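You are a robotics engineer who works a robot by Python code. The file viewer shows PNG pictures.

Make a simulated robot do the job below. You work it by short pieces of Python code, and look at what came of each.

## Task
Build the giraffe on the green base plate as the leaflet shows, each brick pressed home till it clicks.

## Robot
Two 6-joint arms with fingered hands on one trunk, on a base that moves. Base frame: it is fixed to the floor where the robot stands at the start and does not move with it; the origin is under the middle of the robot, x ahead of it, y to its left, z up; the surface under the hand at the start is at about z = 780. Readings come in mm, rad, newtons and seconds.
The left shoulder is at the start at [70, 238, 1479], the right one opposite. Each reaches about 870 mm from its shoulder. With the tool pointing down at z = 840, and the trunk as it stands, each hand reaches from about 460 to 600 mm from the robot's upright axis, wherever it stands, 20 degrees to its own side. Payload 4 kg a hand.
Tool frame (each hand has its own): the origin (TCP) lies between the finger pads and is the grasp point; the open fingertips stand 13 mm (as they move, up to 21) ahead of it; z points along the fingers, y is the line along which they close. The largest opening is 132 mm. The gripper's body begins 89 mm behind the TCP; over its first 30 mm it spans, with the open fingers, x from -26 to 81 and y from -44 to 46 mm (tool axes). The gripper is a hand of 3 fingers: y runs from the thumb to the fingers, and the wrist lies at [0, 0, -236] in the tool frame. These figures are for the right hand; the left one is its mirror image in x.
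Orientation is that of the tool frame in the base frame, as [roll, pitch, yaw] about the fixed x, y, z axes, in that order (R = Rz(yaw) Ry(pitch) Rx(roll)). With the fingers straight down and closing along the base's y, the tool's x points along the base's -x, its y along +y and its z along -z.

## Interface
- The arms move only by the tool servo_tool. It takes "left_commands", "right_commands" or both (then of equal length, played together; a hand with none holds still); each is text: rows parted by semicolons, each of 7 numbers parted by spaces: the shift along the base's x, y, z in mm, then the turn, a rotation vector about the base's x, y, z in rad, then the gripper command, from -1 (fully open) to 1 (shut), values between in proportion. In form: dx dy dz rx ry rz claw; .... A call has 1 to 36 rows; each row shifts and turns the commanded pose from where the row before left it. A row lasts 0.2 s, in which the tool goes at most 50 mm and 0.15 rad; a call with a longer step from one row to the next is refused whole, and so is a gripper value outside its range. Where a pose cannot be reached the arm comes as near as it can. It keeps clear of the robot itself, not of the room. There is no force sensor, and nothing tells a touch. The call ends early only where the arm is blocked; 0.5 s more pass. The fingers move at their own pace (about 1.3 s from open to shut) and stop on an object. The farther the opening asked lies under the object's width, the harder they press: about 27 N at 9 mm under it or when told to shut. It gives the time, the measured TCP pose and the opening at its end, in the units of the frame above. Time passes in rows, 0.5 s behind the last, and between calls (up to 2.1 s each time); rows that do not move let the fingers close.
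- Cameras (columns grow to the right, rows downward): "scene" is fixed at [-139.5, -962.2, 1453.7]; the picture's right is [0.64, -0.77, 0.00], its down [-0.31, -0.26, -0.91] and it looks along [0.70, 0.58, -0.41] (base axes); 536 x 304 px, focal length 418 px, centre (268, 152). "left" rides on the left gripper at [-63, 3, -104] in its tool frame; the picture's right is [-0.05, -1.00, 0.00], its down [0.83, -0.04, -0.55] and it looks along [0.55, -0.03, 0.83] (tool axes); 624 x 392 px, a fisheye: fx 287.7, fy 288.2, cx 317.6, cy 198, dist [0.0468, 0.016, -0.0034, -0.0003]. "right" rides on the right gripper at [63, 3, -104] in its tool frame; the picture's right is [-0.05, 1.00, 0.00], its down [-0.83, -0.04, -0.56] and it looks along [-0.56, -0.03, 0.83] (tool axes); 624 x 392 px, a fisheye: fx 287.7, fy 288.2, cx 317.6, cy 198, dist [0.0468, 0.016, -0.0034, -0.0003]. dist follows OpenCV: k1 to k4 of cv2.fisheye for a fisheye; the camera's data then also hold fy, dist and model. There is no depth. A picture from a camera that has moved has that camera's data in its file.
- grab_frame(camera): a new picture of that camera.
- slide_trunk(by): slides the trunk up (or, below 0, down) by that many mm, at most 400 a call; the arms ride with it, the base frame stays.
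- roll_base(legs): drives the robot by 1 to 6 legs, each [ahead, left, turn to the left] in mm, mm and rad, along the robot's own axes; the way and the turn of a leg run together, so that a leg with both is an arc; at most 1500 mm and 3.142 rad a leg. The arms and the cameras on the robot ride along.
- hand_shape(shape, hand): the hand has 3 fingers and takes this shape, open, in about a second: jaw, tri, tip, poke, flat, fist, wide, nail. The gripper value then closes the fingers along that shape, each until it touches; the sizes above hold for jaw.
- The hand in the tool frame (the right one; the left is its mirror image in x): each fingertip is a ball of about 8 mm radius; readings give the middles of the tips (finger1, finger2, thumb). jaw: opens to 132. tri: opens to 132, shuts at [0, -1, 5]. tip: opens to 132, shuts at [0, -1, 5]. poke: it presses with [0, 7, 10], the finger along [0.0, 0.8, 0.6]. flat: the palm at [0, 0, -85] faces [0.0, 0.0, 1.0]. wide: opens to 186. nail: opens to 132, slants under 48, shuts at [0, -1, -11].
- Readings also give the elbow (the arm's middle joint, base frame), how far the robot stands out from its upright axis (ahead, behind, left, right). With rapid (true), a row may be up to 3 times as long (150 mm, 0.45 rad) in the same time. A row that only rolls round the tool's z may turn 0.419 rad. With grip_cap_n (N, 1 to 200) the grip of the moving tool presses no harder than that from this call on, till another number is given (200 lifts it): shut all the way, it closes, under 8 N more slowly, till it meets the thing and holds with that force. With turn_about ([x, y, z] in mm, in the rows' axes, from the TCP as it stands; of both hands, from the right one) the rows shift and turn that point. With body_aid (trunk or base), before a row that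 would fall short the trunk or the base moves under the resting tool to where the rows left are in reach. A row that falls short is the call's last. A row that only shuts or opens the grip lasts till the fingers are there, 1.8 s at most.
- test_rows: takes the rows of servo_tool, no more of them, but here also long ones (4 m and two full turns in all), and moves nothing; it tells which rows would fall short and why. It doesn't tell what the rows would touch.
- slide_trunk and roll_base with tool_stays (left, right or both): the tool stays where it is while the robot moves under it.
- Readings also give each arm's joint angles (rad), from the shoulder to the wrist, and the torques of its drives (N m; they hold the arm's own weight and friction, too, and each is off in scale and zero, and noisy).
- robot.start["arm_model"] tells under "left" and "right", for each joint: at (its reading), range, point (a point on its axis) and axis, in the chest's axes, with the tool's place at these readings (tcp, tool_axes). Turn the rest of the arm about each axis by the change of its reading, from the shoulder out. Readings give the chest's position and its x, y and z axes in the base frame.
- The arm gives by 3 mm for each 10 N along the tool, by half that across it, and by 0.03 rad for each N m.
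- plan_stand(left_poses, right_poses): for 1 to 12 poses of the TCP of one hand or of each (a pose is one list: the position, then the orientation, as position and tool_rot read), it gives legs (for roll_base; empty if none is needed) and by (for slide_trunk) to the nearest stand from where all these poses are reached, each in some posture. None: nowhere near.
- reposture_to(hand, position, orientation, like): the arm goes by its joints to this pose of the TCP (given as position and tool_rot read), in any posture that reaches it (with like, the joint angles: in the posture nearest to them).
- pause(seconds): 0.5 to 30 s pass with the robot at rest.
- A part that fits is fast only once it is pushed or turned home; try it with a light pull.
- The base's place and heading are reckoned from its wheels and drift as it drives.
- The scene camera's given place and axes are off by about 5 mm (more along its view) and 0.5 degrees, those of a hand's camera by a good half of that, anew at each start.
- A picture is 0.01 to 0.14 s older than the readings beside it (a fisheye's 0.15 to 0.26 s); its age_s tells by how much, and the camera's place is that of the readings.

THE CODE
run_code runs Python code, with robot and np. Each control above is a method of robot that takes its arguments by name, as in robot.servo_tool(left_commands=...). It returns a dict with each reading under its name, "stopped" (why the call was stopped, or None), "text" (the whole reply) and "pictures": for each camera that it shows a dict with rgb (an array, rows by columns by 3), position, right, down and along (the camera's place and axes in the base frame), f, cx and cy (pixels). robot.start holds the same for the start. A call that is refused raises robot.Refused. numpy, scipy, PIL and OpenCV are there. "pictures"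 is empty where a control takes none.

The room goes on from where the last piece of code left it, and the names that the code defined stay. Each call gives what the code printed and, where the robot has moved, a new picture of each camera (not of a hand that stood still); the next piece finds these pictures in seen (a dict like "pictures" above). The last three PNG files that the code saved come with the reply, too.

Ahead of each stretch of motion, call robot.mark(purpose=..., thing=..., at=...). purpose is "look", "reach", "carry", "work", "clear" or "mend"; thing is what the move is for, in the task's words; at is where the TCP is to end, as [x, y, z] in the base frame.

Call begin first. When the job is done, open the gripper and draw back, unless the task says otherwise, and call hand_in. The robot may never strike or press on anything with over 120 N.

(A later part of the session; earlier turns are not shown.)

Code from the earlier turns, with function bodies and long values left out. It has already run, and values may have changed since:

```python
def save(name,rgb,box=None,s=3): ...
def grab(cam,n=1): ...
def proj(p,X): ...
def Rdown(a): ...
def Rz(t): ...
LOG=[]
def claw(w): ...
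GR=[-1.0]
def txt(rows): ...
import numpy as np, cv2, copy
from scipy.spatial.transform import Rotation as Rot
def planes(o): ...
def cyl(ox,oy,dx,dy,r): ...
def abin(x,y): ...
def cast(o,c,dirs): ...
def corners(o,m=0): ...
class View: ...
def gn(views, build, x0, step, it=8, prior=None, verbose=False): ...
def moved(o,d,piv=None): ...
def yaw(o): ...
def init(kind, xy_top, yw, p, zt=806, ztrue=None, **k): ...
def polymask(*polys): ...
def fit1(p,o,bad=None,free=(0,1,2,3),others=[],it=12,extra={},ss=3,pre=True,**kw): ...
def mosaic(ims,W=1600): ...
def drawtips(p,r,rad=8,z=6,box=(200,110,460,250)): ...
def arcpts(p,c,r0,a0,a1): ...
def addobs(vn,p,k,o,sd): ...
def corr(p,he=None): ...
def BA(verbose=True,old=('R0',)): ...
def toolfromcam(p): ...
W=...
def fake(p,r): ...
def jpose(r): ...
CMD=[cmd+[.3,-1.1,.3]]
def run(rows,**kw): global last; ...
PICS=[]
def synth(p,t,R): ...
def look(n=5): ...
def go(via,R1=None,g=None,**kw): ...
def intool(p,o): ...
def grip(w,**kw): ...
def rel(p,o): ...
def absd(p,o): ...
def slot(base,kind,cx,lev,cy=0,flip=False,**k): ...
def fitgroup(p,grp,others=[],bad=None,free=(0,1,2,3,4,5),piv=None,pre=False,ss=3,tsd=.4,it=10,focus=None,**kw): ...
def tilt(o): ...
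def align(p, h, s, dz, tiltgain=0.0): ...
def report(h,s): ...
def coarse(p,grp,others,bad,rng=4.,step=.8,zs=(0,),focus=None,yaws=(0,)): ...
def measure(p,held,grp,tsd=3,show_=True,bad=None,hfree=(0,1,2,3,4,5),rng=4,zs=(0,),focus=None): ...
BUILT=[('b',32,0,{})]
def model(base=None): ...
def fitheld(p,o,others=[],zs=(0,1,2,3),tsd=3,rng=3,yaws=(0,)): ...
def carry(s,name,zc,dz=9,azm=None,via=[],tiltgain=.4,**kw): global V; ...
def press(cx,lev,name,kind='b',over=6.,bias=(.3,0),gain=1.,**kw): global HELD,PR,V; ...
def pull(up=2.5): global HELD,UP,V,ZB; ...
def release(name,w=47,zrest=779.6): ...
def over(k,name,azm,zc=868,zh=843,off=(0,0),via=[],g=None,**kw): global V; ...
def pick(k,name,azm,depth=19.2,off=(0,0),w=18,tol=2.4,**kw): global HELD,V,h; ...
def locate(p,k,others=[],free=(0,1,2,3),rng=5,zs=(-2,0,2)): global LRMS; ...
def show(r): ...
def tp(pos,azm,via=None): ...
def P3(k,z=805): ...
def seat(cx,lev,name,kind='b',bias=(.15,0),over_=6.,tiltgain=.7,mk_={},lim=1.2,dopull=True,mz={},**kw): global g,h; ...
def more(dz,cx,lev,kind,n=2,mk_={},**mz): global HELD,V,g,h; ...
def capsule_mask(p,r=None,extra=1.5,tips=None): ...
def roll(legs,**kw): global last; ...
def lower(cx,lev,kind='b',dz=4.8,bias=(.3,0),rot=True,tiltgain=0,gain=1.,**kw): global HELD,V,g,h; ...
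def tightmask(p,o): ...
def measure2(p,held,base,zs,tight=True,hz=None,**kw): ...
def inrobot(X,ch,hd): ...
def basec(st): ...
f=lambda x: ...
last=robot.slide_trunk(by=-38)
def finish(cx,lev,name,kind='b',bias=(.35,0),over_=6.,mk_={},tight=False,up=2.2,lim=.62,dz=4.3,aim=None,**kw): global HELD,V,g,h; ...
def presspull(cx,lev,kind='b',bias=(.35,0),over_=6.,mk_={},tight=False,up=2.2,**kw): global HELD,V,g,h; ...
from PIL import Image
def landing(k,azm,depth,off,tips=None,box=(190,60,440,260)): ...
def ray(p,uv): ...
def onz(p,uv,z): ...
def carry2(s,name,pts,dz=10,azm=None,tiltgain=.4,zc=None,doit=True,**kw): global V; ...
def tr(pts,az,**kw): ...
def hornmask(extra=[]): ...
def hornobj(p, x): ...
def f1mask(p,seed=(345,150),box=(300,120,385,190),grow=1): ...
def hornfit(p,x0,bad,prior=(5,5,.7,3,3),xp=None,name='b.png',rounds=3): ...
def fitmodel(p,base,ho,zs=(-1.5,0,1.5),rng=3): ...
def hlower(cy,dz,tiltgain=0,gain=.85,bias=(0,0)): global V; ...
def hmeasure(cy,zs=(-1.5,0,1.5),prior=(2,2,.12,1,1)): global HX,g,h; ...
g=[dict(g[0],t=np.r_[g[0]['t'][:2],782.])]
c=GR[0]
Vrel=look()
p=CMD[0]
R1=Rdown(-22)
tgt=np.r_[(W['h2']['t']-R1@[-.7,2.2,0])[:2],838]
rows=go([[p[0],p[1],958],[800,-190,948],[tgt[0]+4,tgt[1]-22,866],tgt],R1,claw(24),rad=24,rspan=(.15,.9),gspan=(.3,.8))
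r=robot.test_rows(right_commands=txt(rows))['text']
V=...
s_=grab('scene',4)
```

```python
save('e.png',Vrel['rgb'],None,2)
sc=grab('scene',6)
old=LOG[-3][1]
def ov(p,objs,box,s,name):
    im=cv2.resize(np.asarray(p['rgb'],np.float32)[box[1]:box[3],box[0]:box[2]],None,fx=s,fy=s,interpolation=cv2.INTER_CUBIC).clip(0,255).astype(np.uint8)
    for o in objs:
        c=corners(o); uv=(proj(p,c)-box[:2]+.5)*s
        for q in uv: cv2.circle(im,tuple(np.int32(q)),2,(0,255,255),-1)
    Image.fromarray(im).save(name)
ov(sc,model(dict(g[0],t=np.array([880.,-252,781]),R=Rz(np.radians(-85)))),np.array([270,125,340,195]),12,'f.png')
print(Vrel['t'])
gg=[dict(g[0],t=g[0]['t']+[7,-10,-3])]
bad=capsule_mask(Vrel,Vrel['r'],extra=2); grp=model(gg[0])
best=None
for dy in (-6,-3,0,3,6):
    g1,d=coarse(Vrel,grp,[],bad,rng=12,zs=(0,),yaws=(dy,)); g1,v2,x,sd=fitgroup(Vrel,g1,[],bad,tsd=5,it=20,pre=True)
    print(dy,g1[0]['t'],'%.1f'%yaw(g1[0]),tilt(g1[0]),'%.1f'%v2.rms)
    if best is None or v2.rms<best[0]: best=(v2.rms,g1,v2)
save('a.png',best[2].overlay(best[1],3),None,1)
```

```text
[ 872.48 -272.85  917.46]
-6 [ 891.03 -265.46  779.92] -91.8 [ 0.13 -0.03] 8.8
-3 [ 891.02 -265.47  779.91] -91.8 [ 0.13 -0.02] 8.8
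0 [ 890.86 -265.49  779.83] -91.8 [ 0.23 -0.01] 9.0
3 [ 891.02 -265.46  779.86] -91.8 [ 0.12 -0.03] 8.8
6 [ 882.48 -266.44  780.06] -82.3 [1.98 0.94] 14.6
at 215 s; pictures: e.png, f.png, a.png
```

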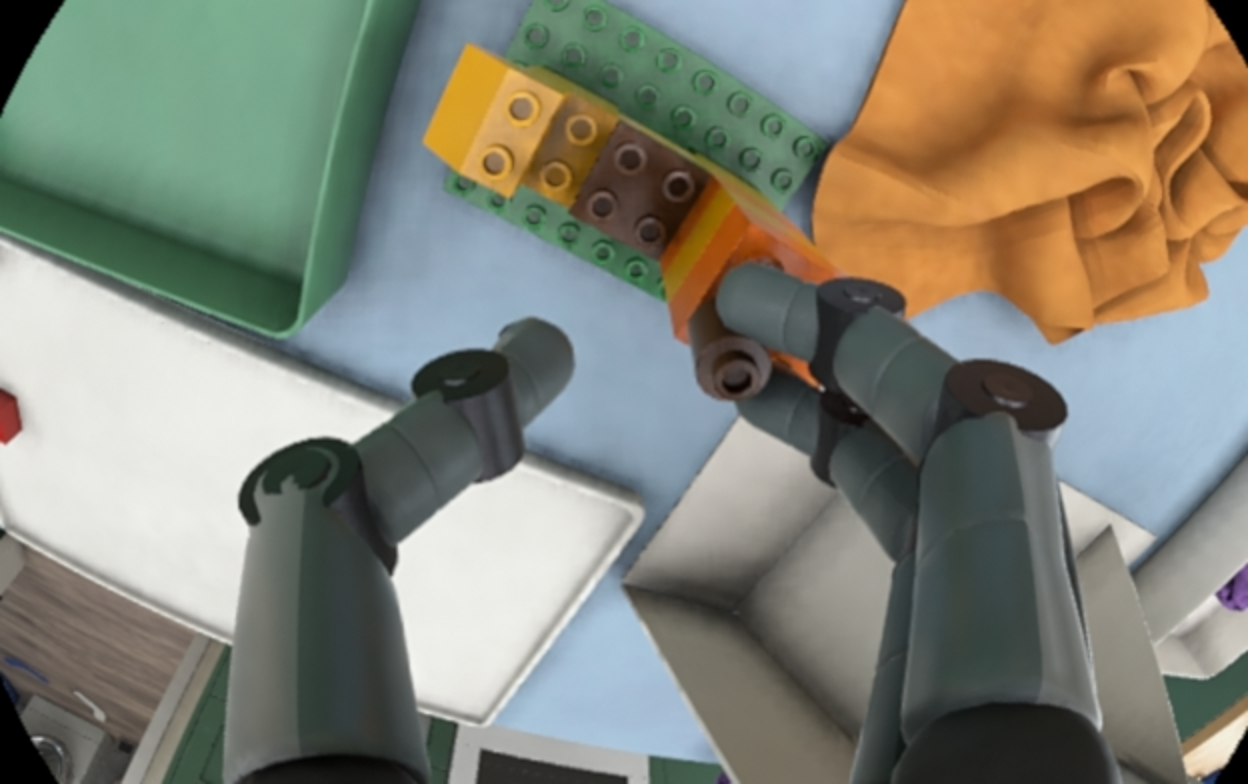

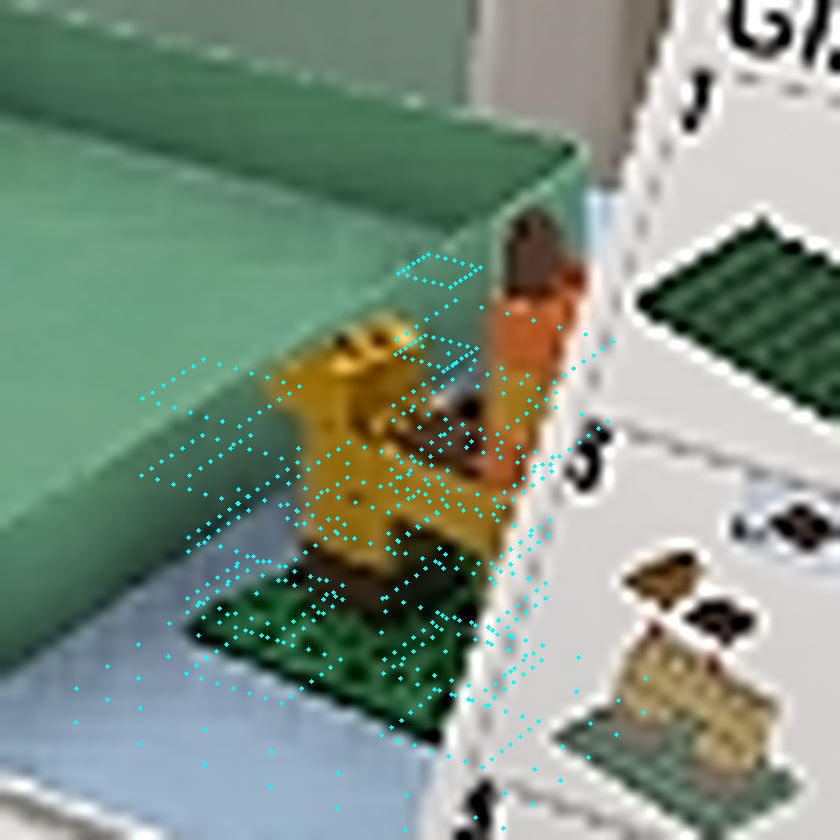

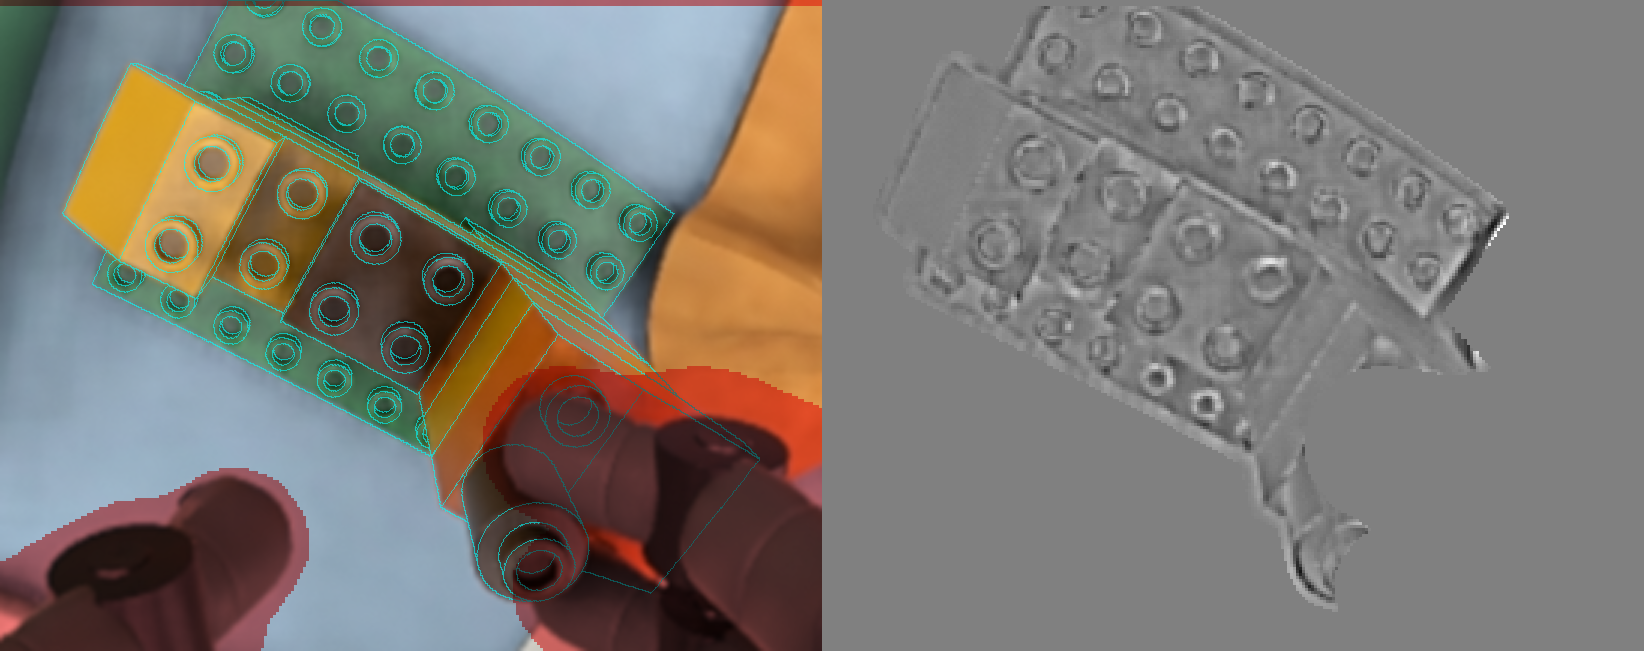

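```python
W['base']=dict(best[1][0],t=np.r_[best[1][0]['t'][:2],781.],R=Rz(np.radians(yaw(best[1][0]))))
for i,p in enumerate(PICS[-45:]): print(len(PICS)-45+i,p['t'],end=' | ')
def prof(p,xs,y0,y1,z):
    ys=np.linspace(y0,y1,15); X=np.stack(np.meshgrid(xs,ys),-1); X=np.concatenate([X,np.full(X.shape[:2]+(1,),z)],-1)
    uv=proj(p,X).astype(np.float32); return cv2.remap(np.asarray(p['rgb'],np.float32),uv[...,0],uv[...,1],cv2.INTER_LINEAR).mean(0)
ia=[i for i,p in enumerate(PICS) if abs(p['t'][0]-655)<3 and abs(p['t'][1]+322)<4]; print(ia)
xs=np.arange(700,745,.1); rowsim=[]
for z in (788,791,794,797,800):
    for p,(y0,y1) in [(PICS[ia[0]],(-300,-290)),(PICS[ia[-1]],(-300,-290)),(V,(62,72))]:
        q=prof(p,xs,y0,y1,z); q=q/q.max()*255; rowsim.append(np.repeat(q[None],25,0))
    rowsim.append(np.zeros((6,len(xs),3)))
im=np.vstack(rowsim); im[:,::50]=[255,0,0]
Image.fromarray(np.uint8(cv2.resize(im,None,fx=2.5,fy=2,interpolation=cv2.INTER_NEAREST))).save('d.png')
```

```text
62 [ 876.47 -197.98  858.99] | 63 [595.4 -23.1 867.7] | 64 [595.41 -23.46 867.79] | 65 [592.88 -18.89 803.85] | 66 [592.88 -18.89 803.85] | 67 [ 881.28 -284.86  874.89] | 68 [ 882.5  -284.15  866.75] | 69 [ 883.59 -283.3   864.69] | 70 [ 883.69 -282.91  854.82] | 71 [ 883.69 -282.91  851.82] | 72 [ 883.69 -282.91  862.35] | 73 [ 457.62 -137.91  843.  ] | 74 [ 460.19 -137.73  802.24] | 75 [ 460.19 -137.73  802.24] | 76 [ 882.69 -284.14  889.22] | 77 [ 882.1  -282.36  884.9 ] | 78 [ 882.43 -283.32  883.84] | 79 [ 882.6  -283.44  871.38] | 80 [ 882.6  -283.44  880.73] | 81 [ 654.99 -323.38  843.  ] | 82 [ 656.36 -320.55  802.15] | 83 [ 656.36 -320.55  802.15] | 84 [ 656.36 -320.55  802.15] | 85 [ 881.59 -284.81  907.13] | 86 [ 882.72 -285.17  902.52] | 87 [ 882.83 -285.18  889.99] | 88 [ 882.83 -285.18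  899.82] | 89 [ 554.72 -233.94  838.  ] | 90 [ 556.07 -232.62  803.2 ] | 91 [ 557.67 -232.37  804.41] | 92 [ 873.46 -275.97  929.3 ] | 93 [ 873.46 -275.97  929.3 ] | 94 [ 872.53 -273.21  925.93] | 95 [ 872.53 -273.21  925.93] | 96 [ 873.38 -271.78  923.52] | 97 [ 873.38 -271.78  915.32] | 98 [ 873.38 -271.78  915.32] | 99 [ 872.88 -272.85  926.82] | 100 [ 872.48 -272.85  922.82] | 101 [ 872.48 -272.85  920.42] | 102 [ 872.48 -272.85  914.02] | 103 [ 872.48 -272.85  920.06] | 104 [ 872.48 -272.85  921.66] | 105 [ 872.48 -272.85  917.46] | 106 [707.24  67.82 838.  ] | [81, 82, 83, 84]
at 215 s; pictures: d.png
```

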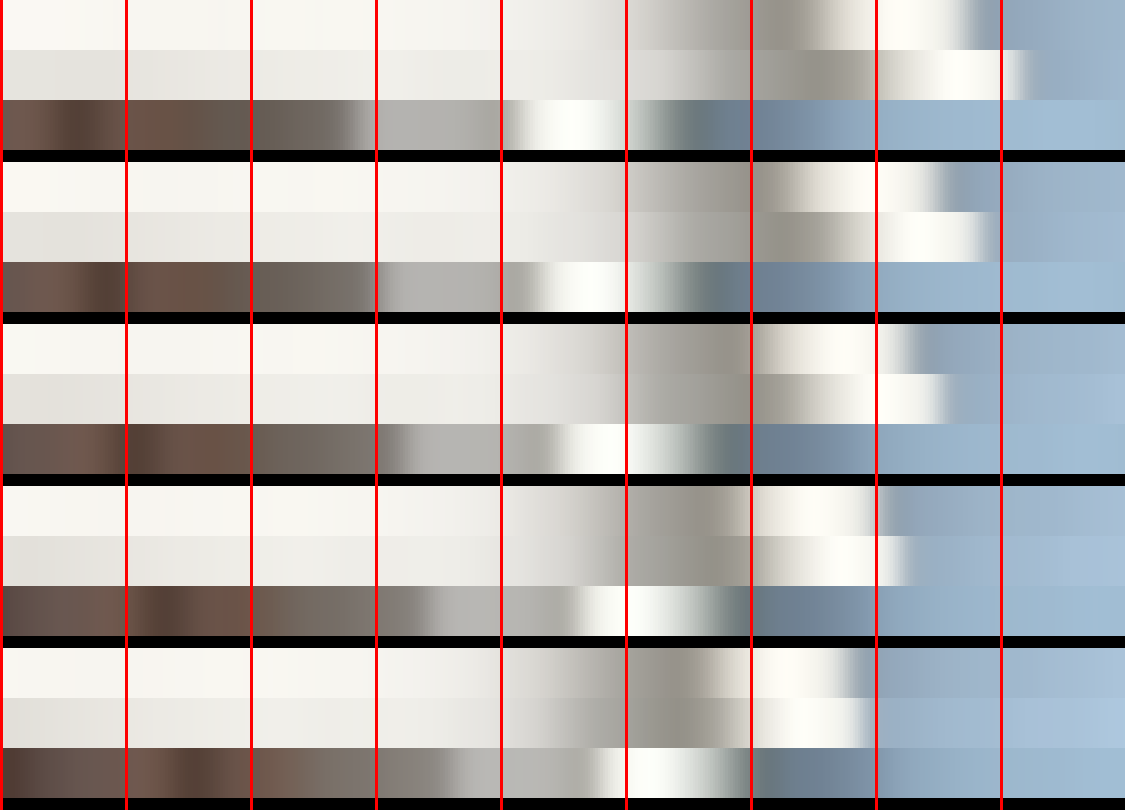

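```python
o=W['h2']; R1=Rdown(-22); tgt=np.r_[(o['t']-R1@[6.6,.1,0])[:2],803.6]
robot.mark(purpose='reach',thing='second brown horn',at=tgt.tolist())
run(go([[tgt[0],tgt[1],818],tgt],R1,v=13,rad=10,rspan=(0,.6))+[[0]*6+[GR[0]]]); V=look(); o=locate(V,'h2',free=(0,1,2),rng=3)
_=hornfit(V,np.r_[intool(V,o)[0],0,0],capsule_mask(V,V['r'],extra=0),prior=(3,3,1,.3,.3))
```

```text
t 216.1 pos [701.1  69.8 802.3] az -21.83 open 24.1 stop None chest z 1441.5 tq [12.18, 2.69, 0.14, 6.06, 0.01, -0.12] tips [[11.6, 19.7, 4.6], [-11.6, 20.0, 5.7], [0.6, -20.8, 3.5]]
   cmd [700.53  68.14 803.6 ] meas-cmd [ 0.57  1.66 -1.3 ]
h2 [706.14  66.08 786.76] -0.55 moved [-0.48  0.5  -0.06] sd [0.23 0.12 0.48] rms 8.5 in tool (array([ 5.94, -0.25, 16.85]), np.float64(21.36), array([0.09, 0.24]))
horn in tool [ 5.91 -0.25 16.87  0.43  0.2 ] sd [0.04 0.03 0.08 0.09 0.09] rms 9.5
at 216 s; pictures: scene, right, c.png, b.png
```

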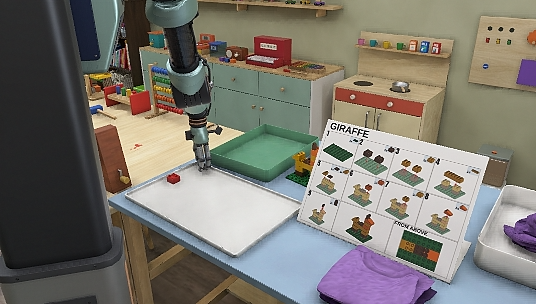

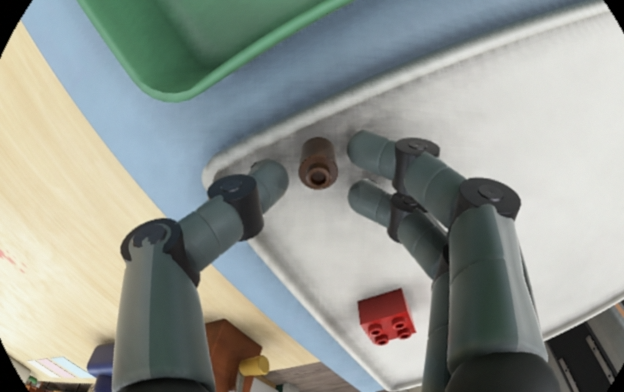

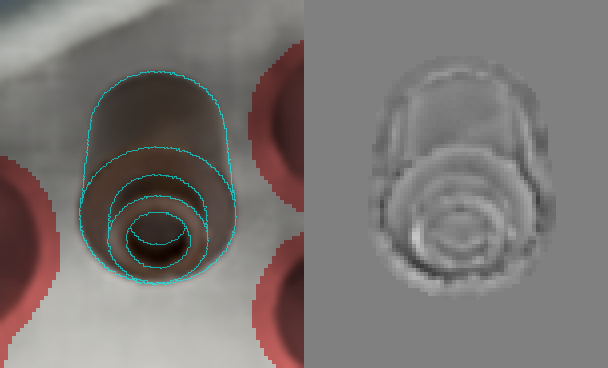

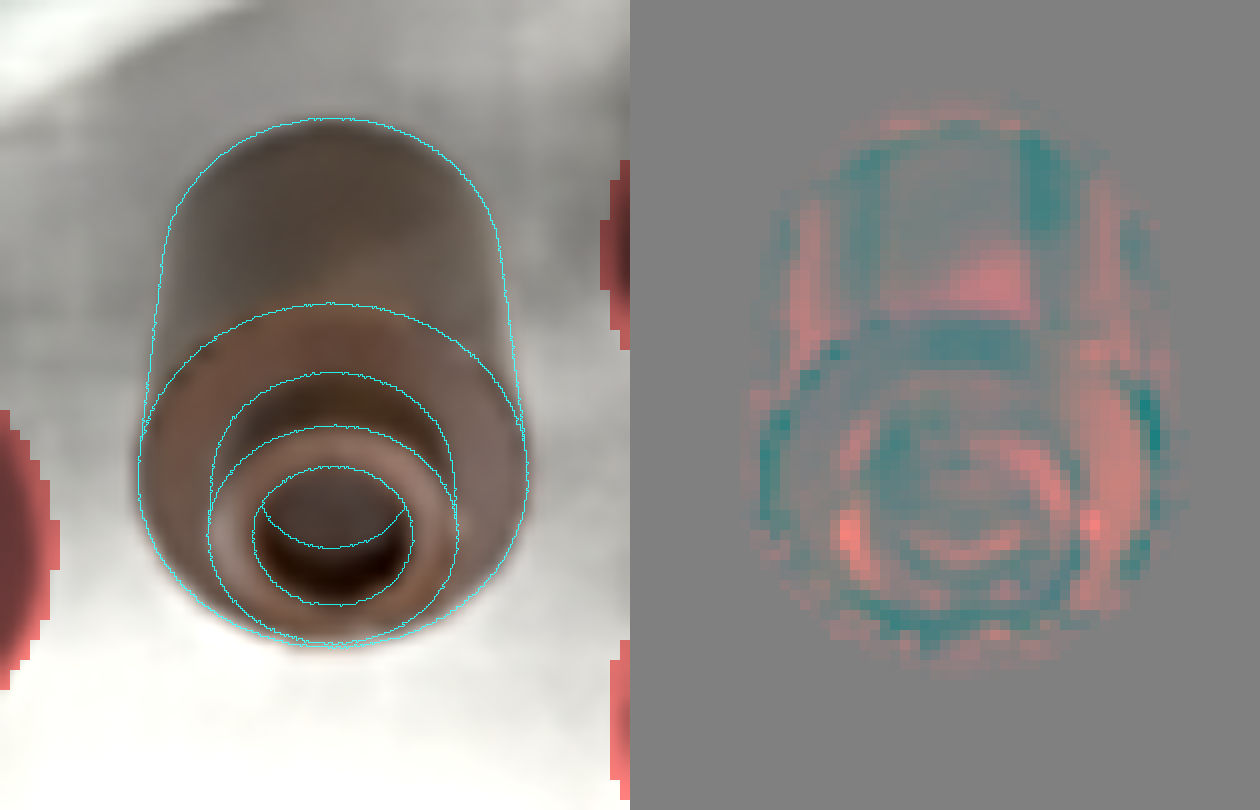

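```python
run([[0]*6+[claw(15)],[0]*6+[claw(6)]],grip_cap_n=200); V=look()
HX,h=hornfit(V,[5.9,0,16.5,.4,.2],f1mask(V,seed=(352,150),box=(325,120,385,176)),prior=(3,3,1,3,3))
save('d.png',V['rgb'],(240,110,420,240),6)
```

```text
t 217.4 pos [701.   68.9 801.5] az -21.89 open 14.1 stop None chest z 1441.5 tq [12.81, 2.35, 0.11, 6.19, 0.0, -0.04] tips [[12.4, 15.7, 5.3], [-12.0, 1.3, -0.9], [0.0, -8.6, -0.4]]
   cmd [700.53  68.14 803.6 ] meas-cmd [ 0.47  0.76 -2.1 ]
horn in tool [ 1.79  0.69 19.91  4.65 -0.59] sd [0.21 0.08 0.49 0.42 0.31] rms 19.8
at 217 s; pictures: scene, right, b.png, d.png
```

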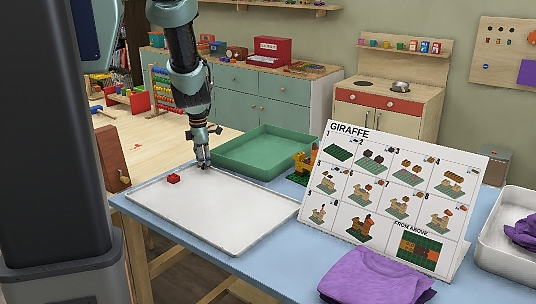

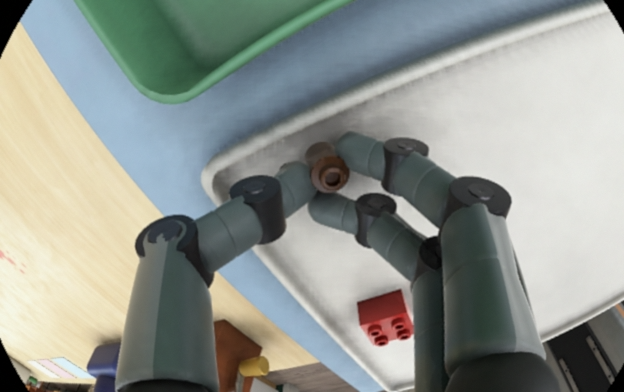

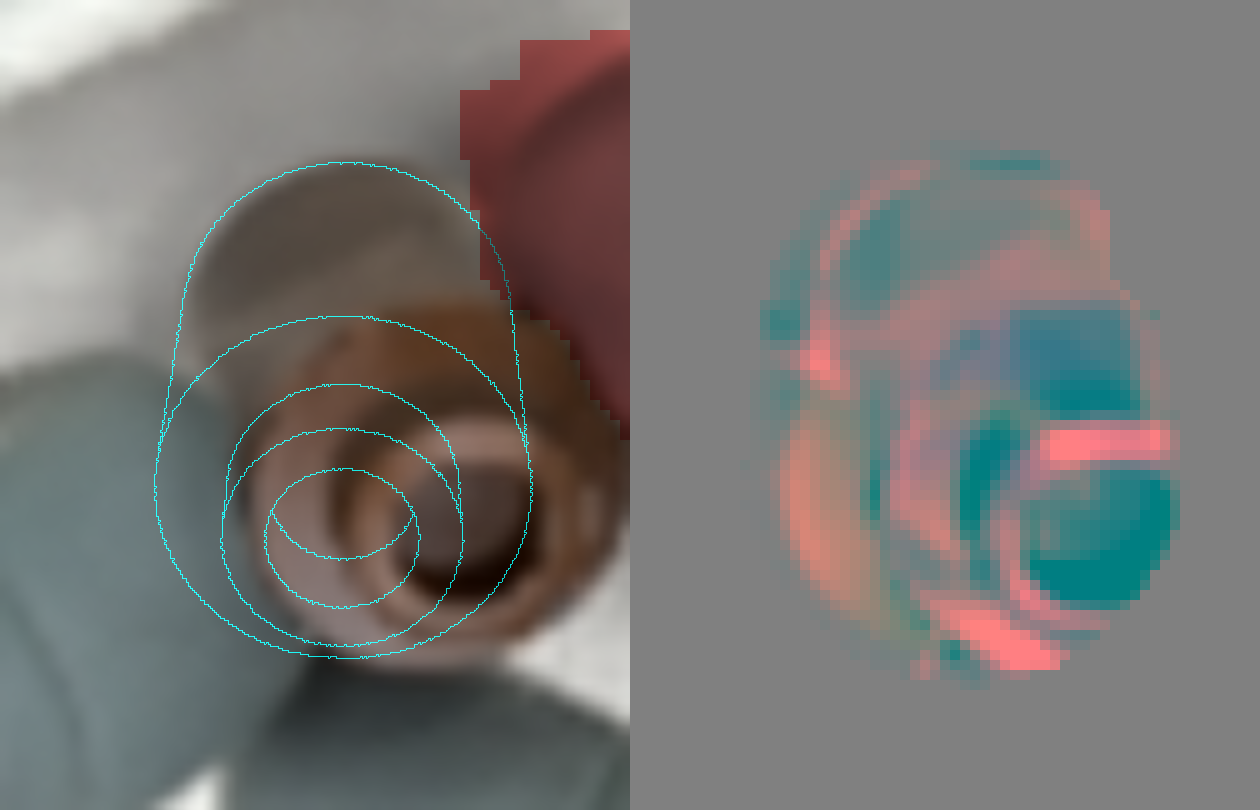

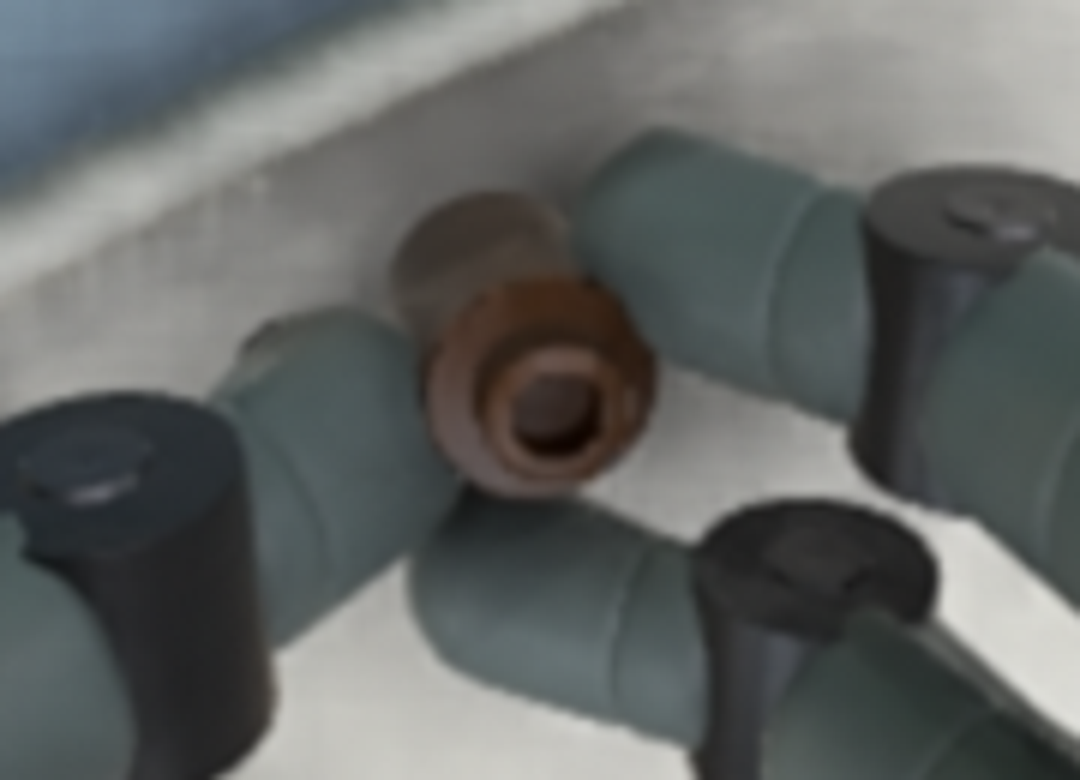

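```python
V=look()
HX,h=hornfit(V,[5.,.7,15.5,3,11],f1mask(V,seed=(352,150),box=(325,120,385,176)),prior=(3,3,1.5,6,6),rounds=5)
print(last['text'])
```

```text
horn in tool [ 4.37  1.16 14.24  5.75 10.58] sd [0.1  0.06 0.19 0.18 0.18] rms 17.1
time: 217.4
left_position: [313.4, 395.4, 1032.5]
left_tool_rot: [-3.141, -0.002, -2.181]
left_opening: 131.8
left_shape: jaw
left_fingertips: [[-12.5, 74.4, 5.5], [11.9, 73.1, 4.6], [0.5, -75.3, 3.0]]
left_joint angles: [0.529, -0.119, 0.0, 1.417, -0.11, -1.946, 1.59]
left_joint torques: [14.25, -0.02, 0.17, 7.15, 0.08, -0.1, 0.01]
left_elbow: [130.2, 148.4, 1179.7]
right_position: [701.0, 68.9, 801.5]
right_tool_rot: [3.137, -0.002, -0.382]
right_opening: 14.1
right_shape: jaw
right_fingertips: [[12.4, 15.7, 5.3], [-12.0, 1.3, -0.9], [0.0, -8.6, -0.4]]
right_joint angles: [0.415, 0.14, 0.0, 0.848, 0.131, -1.271, 2.82]
right_joint torques: [12.81, 2.35, 0.11, 6.19, 0.0, -0.04, 0.06]
right_elbow: [506.8, -154.3, 1162.8]
right joints allow a turn about the tool's z of: [0.175, -5.76]
trunk travel left (down, up): [-887.0, 53.0]
robot x, y, heading: [146.6, -176.7, 0.962]
stands out: [651.0, 269.0, 298.0, 403.0]
chest position: [148.6, -171.5, 1441.5]
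chest axes: [[0.5724, 0.82, -0.003], [-0.82, 0.5724, 0.0004], [0.0021, 0.0022, 1.0]]
at 217 s; pictures: b.png
```

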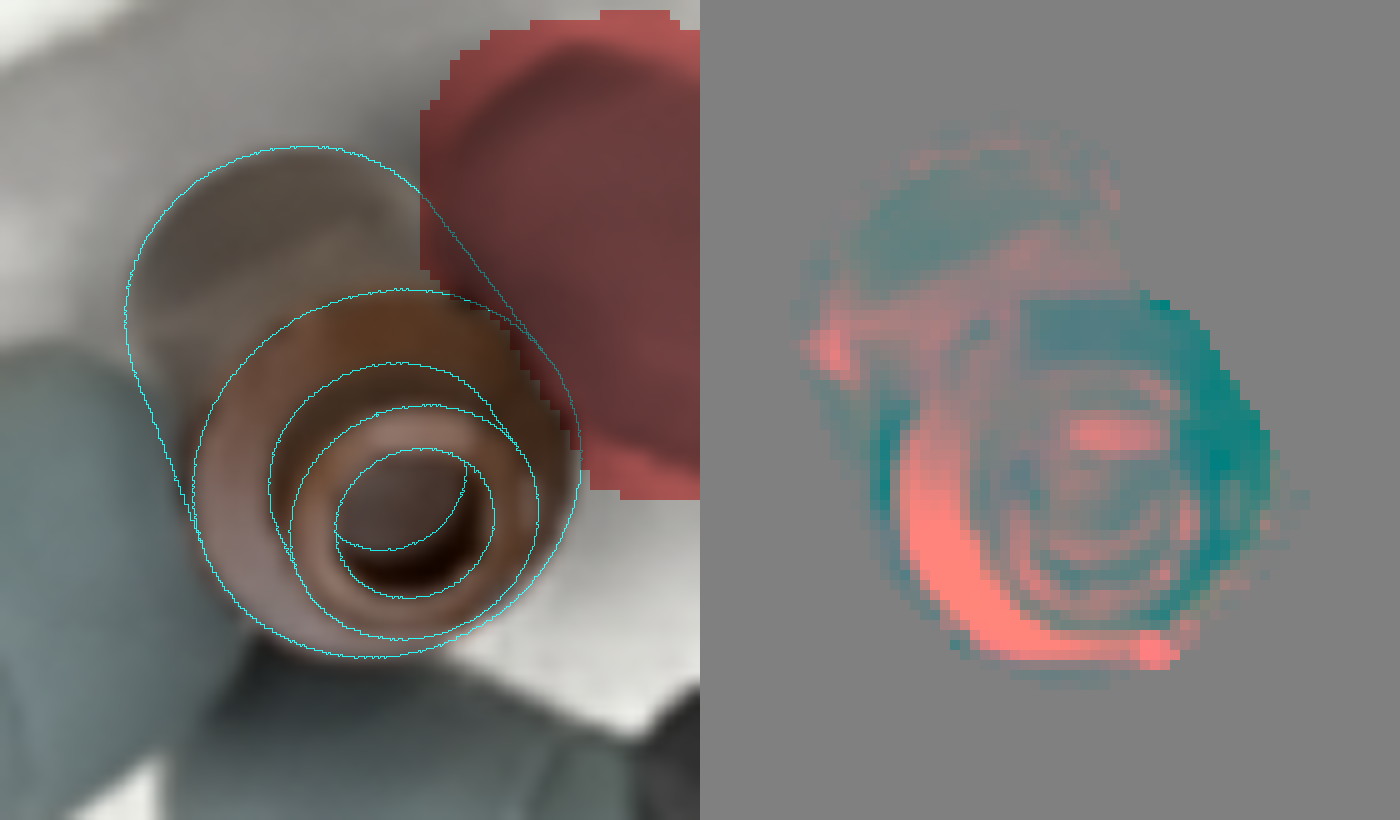

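```python
def hornpose(HX,tips,naz):
    Rt=Rot.from_rotvec(np.radians([HX[4],-HX[3],0])).as_matrix(); a=Rt@[0,0,-1.]
    u=np.array(tips[0])-np.array(tips[2]); u-=a*(u@a); u/=np.linalg.norm(u); n=np.cross(u,a); n*=np.sign(n[0])
    nw=np.array([np.cos(np.radians(naz)),np.sin(np.radians(naz)),0]); z=np.array([0,0,1.])
    return np.c_[nw,np.cross(z,nw),z]@np.c_[n,np.cross(a,n),a].T
tips=last['right_fingertips']; psi=yaw(W['base'])-90+360; print(psi)
R1=hornpose(HX,tips,psi-13); print(R1,np.degrees(np.arctan2(R1[1,0],R1[0,0])))
s=slot(W['base'],'horn',24,6,cy=8); s1=slot(W['base'],'horn',24,6,cy=-8)
t0=s['t']-R1@HX[:3]
for c in tips: X=t0+R1@np.array(c); print('ball',X-s['t'],'to horn 1 axis %.1f'%np.linalg.norm((X-s1['t'])[:2]))
print('wrist',t0+R1@[0,0,-236],'body',[t0+R1@q for q in [(-26,-44,-89),(81,-44,-89),(-26,-44,-135),(81,-44,-135)]])
t1=t0+[3,0,29]; p=CMD[0]
rows=go([[p[0],p[1],865],[800,-110,955],[t1[0],t1[1],960],t1],R1,rad=30,w=.145,rspan=(.06,.93)); print(len(rows))
r=robot.test_rows(right_commands=txt(rows))['text']; print(r[:400]); print(np.c_[CMD[0]+np.cumsum(np.array(rows)[:,:3],0),np.degrees(np.cumsum(np.array(rows)[:,5]))])
print(robot.test_rows(right_commands=txt(go([[p[0],p[1],865],[800,-110,955],[t1[0],t1[1],960],t0-[0,0,4]],R1,rad=30,w=.145,rspan=(.06,.93))))['text'][:200])
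```

```text
178.19636279774153
[[-0.75  0.66  0.05]
 [ 0.66  0.73  0.2 ]
 [ 0.1   0.18 -0.98]] 138.6620582354028
ball [ 3.21 14.02 12.21] to horn 1 axis 23.5
ball [ 11.59 -13.73  13.2 ] to horn 1 axis 31.0
ball [ -3.91 -12.93  12.1 ] to horn 1 axis 18.1
wrist [ 888.7  -344.22 1146.69] body [array([ 886.04, -363.39,  992.26]), array([ 806.1 , -293.07, 1002.93]), array([ 883.82, -372.73, 1037.25]), array([ 803.88, -302.41, 1047.91])]
30
every row is in reach
right fingertips at the last pose, as now bent (base frame): [[905.0, -276.0, 943.0], [913.0, -303.0, 944.0], [898.0, -302.0, 943.0]]
[[ 700.53   68.14  806.04    0.  ]
 [ 700.53   68.14  811.13    0.  ]
 [ 700.53   68.14  818.86    0.  ]
 [ 700.53   68.14  829.25    0.  ]
 [ 700.76   67.74  842.27    3.21]
 [ 702.94   63.83  857.21    8.97]
 [ 708.73   53.47  870.99   15.7 ]
 [ 717.79   37.24  880.61   23.4 ]
 [ 727.72   19.46  889.6    31.57]
 [ 737.65    1.67  898.58   39.74]
 [ 747.58  -16.11  907.57   47.91]
 [ 757.5   -33.89  916.55   56.07]
 [ 767.43  -51.67  925.53   64.24]
 [ 777.36  -69.45  934.52   72.41]
 [ 787.29  -87.24  943.48   80.58]
 [ 797.52 -105.6   950.75   88.75]
 [ 808.13 -124.71  954.83   96.92]
 [ 818.9  -144.16  955.92  105.09]
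 [ 829.67 -163.63  956.44  113.26]
 [ 840.44 -183.1   956.96  121.43]
 [ 851.22 -202.57  957.48  129.59]
 [ 861.99 -222.04  958.01  137.76]
 [ 872.14 -240.4   958.5   145.46]
 [ 881.02 -256.44  958.93  152.19]
 [ 888.61 -270.17  959.3   157.95]
 [ 894.92 -281.56  958.92  159.33]
 [ 899.83 -290.44  956.87  159.33]
 [ 902.74 -295.71  952.31  159.33]
 [ 903.07 -296.3   947.32  159.33]
 [ 903.07 -296.3   944.88  159.33]]
every row is in reach
right fingertips at the last pose, as now bent (base frame): [[902.0, -276.0, 911.0], [911.0, -303.0, 912.0], [895.0, -302.0, 910.0]]
at 217 s; pictures: scene
```

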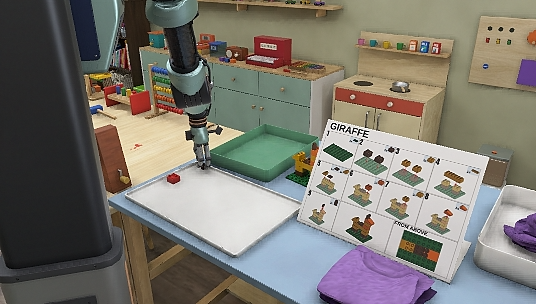

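```python
robot.mark(purpose='carry',thing='second brown horn',at=t1.tolist()); run(rows); V=look()
save('d.png',V['rgb'],(240,90,420,240),6)
HX1=HX.copy()
HX,h=hornfit(V,HX,f1mask(V,seed=(352,150),box=(325,120,385,176)),prior=(3,3,1,4,4),rounds=4)
g=[W['base']]; g,g2=fitmodel(V,g[0],h,rng=8); e=report(h,slot(g[0],'horn',24,6,cy=8))
```

```text
t 223.9 pos [ 903.8 -296.3  943.8] az 138.37 open 8.3 stop None chest z 1442.8 tq [4.12, 15.91, 0.13, 0.7, 0.17, 0.06] tips [[11.9, 12.5, 5.1], [-11.9, 6.9, 3.1], [-0.1, -12.7, 3.8]]
   cmd [ 903.07 -296.3   944.88] meas-cmd [ 0.73 -0.   -1.08]
horn in tool [ 4.25 -0.22 18.49  4.59 11.92] sd [0.17 0.05 0.43 0.34 0.23] rms 28.6
model [ 887.53 -260.59  782.26] -94.18 [0.19 0.18] rms 9.8
head alone moves [-0.28  0.48] [0.12 0.12] in model axes [-0.45 -0.32]
offset along,across,up [ 4.91  6.74 23.23] yaw -37.85 tilt [-0.65  1.74]
at 224 s; pictures: scene, right, d.png, b.png, a.png
```

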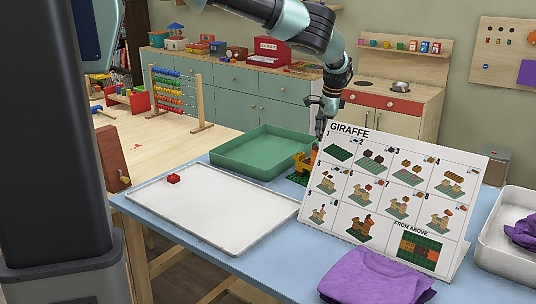

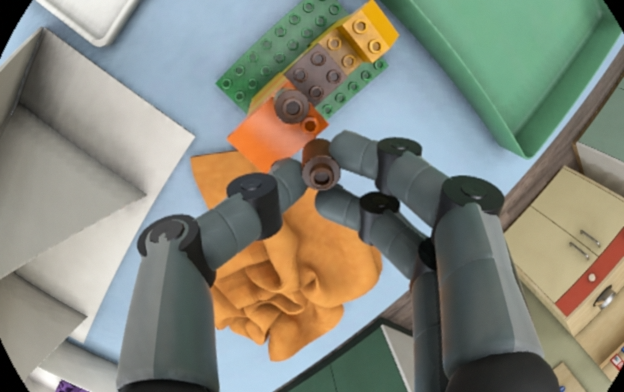

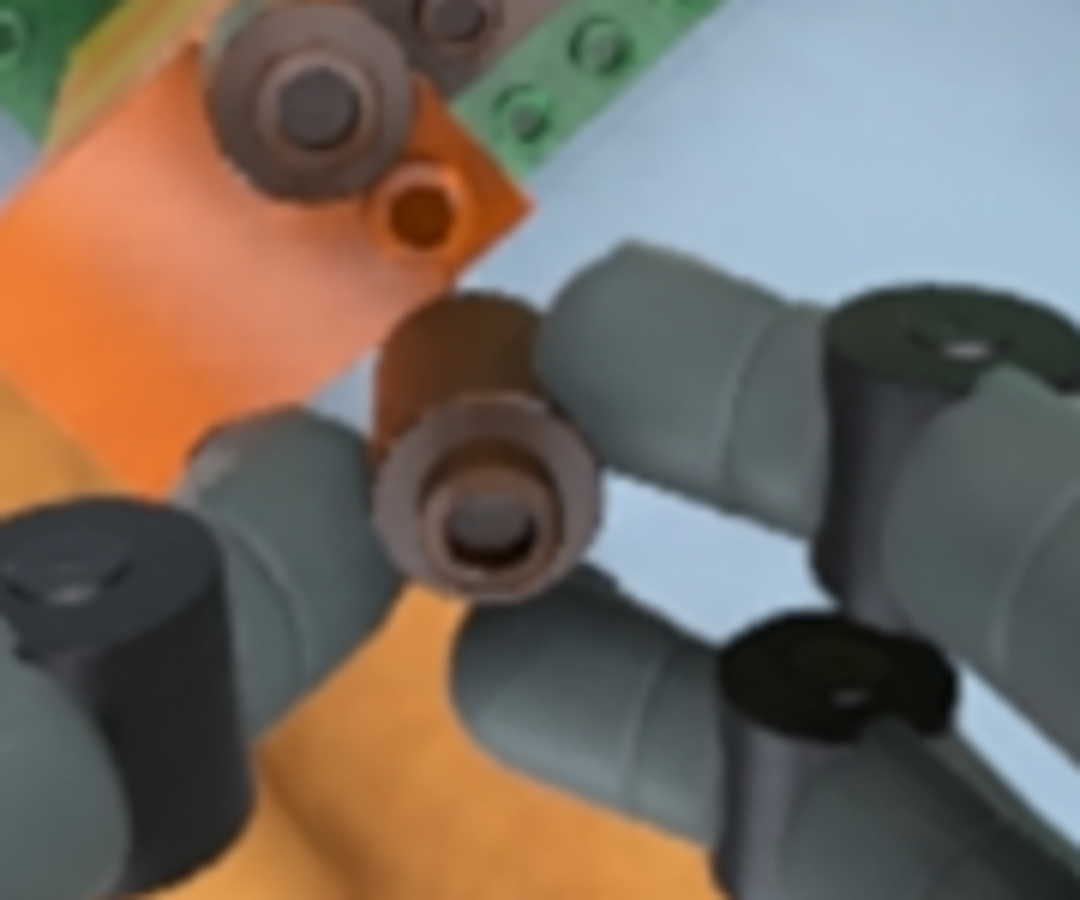

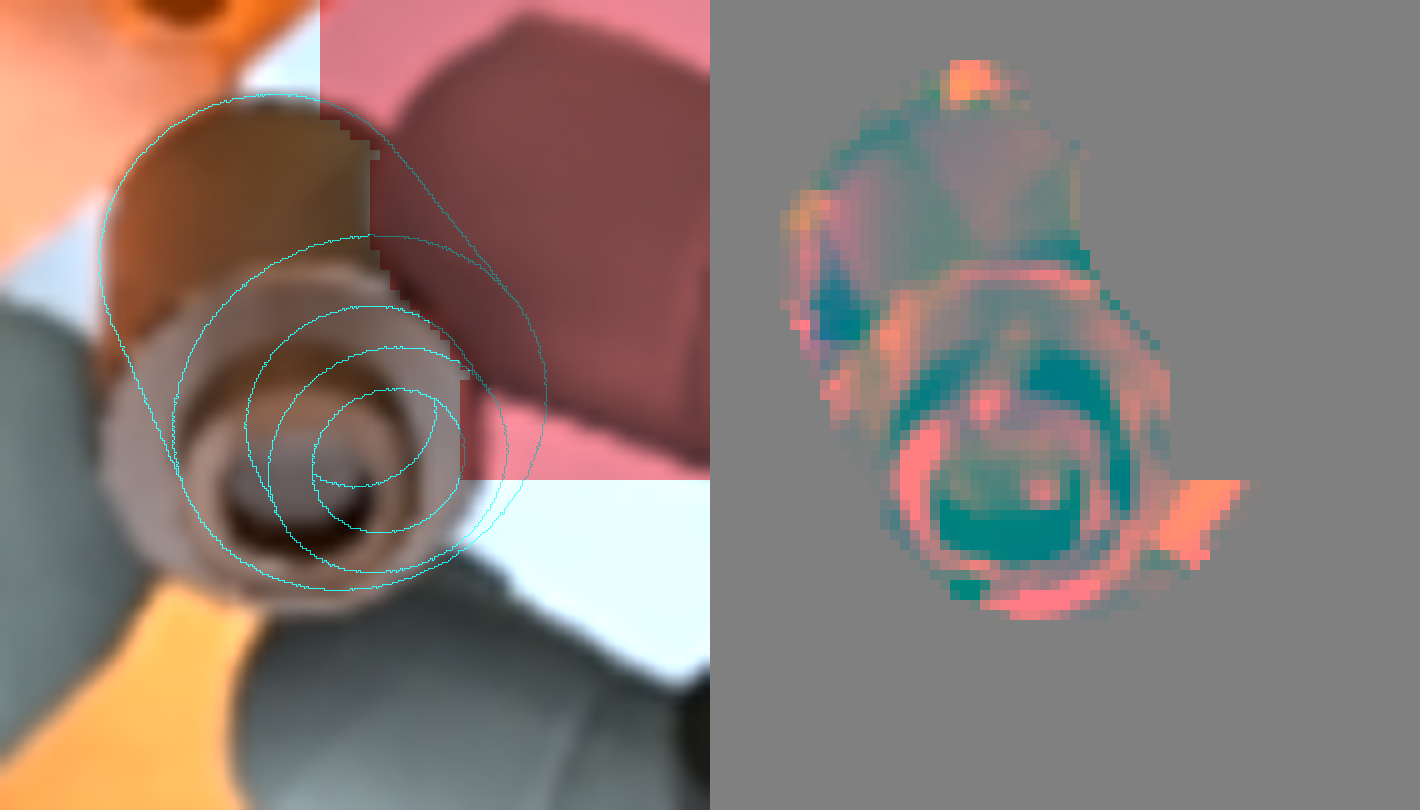

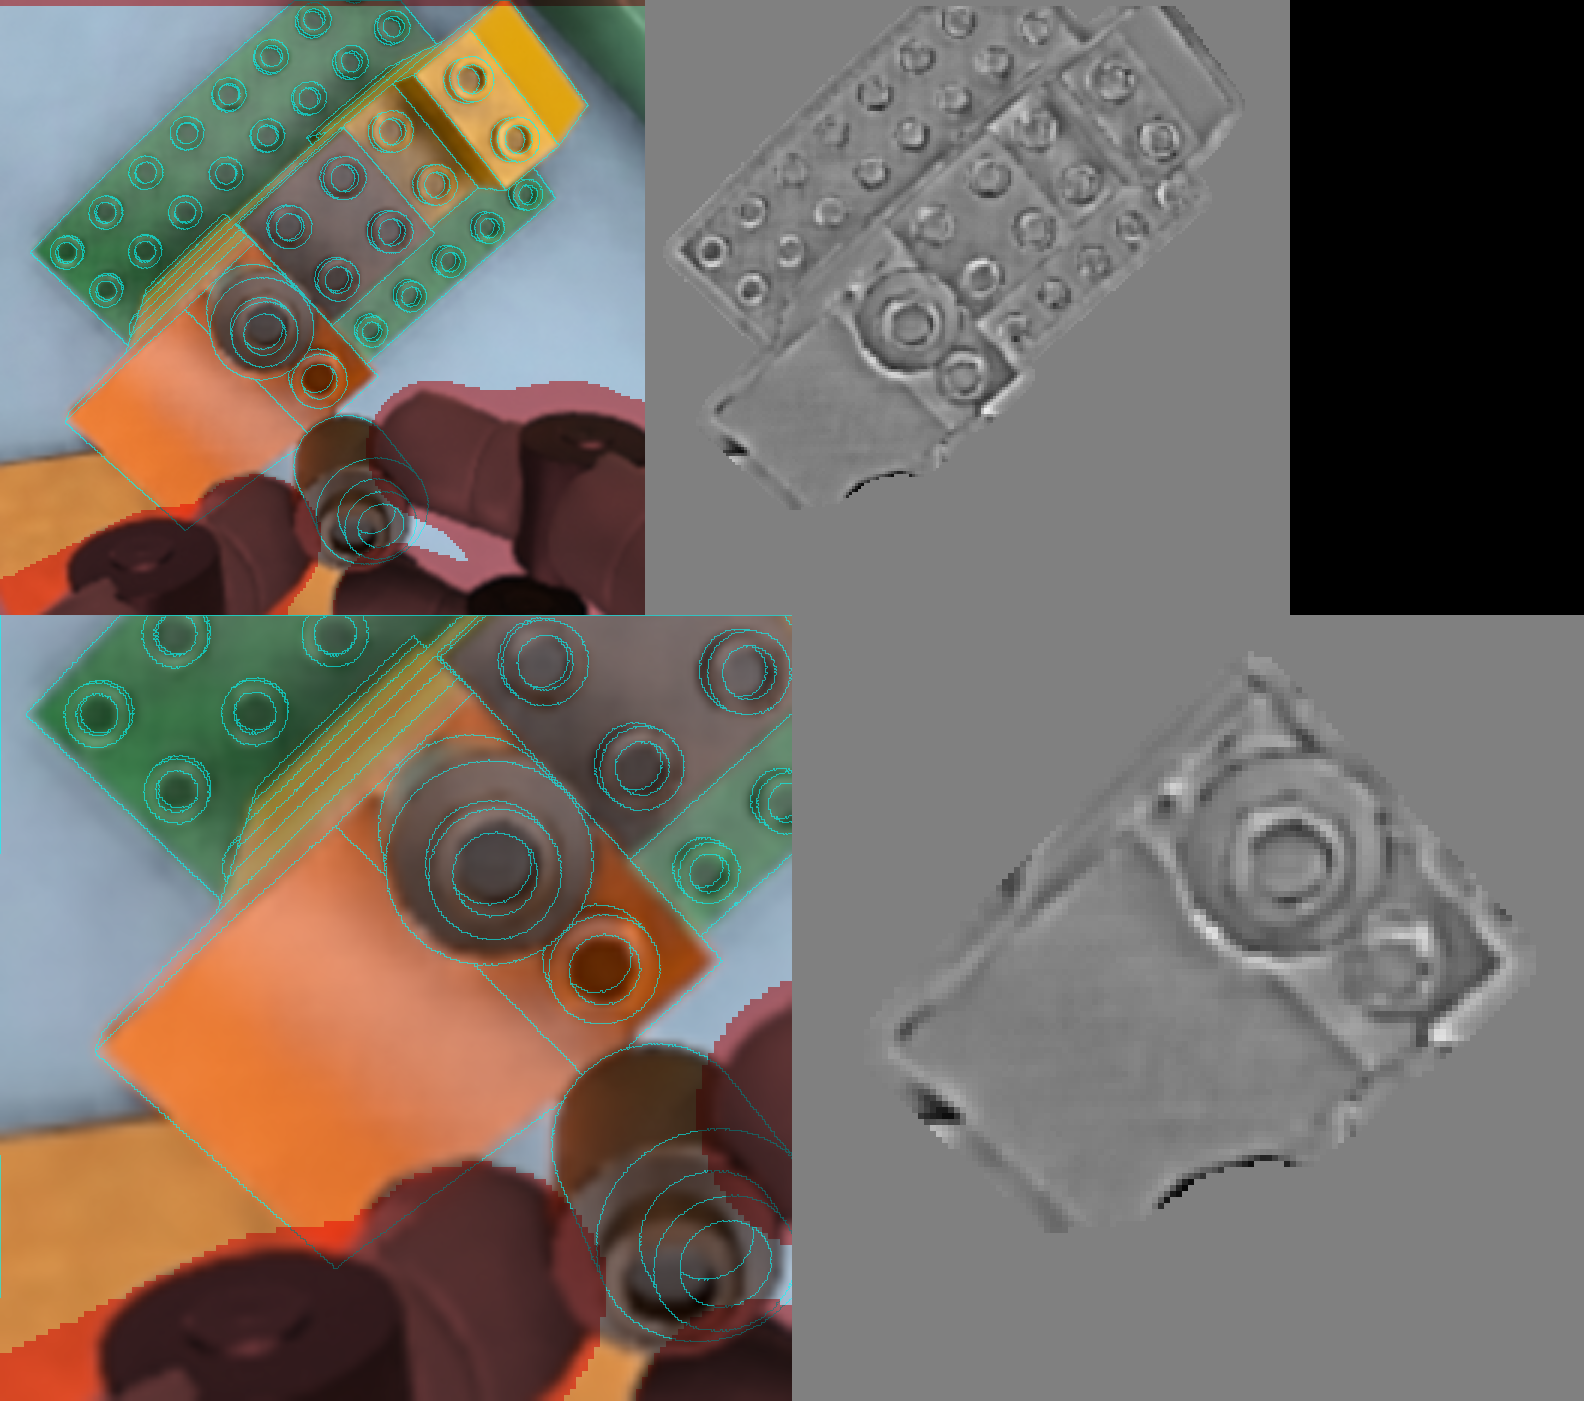

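```python
def polymask(P,off=(240,90),s=6):
    m=np.zeros((392*s,624*s),np.uint8); cv2.fillPoly(m,[np.int32(np.array(P)+[off[0]*s,off[1]*s])],1)
    return cv2.resize(m.astype(np.float32),(624,392),interpolation=cv2.INTER_AREA)>.2
F1=polymask([(526,350),(538,398),(570,436),(606,474),(700,506),(820,546),(820,300),(630,230),(556,276),(532,312)])
V=look()
HX,h=hornfit(V,[5,0,16.5,3,3],F1,prior=(3,3,1.5,4,4),rounds=5)
g,g2=fitmodel(V,g[0],h,rng=2); e=report(h,slot(g[0],'horn',24,6,cy=8))
```

```text
horn in tool [ 5.02  0.19 16.93  2.    2.69] sd [0.07 0.03 0.16 0.11 0.1 ] rms 16.7
model [ 887.63 -260.17  781.04] -94.33 [0.2  0.11] rms 9.5
head alone moves [-0.1   0.15] [0.12 0.11] in model axes [-0.14 -0.11]
offset along,across,up [ 4.67  6.28 26.15] yaw -37.68 tilt [ 8.13 -1.88]
at 224 s; pictures: b.png, a.png
```

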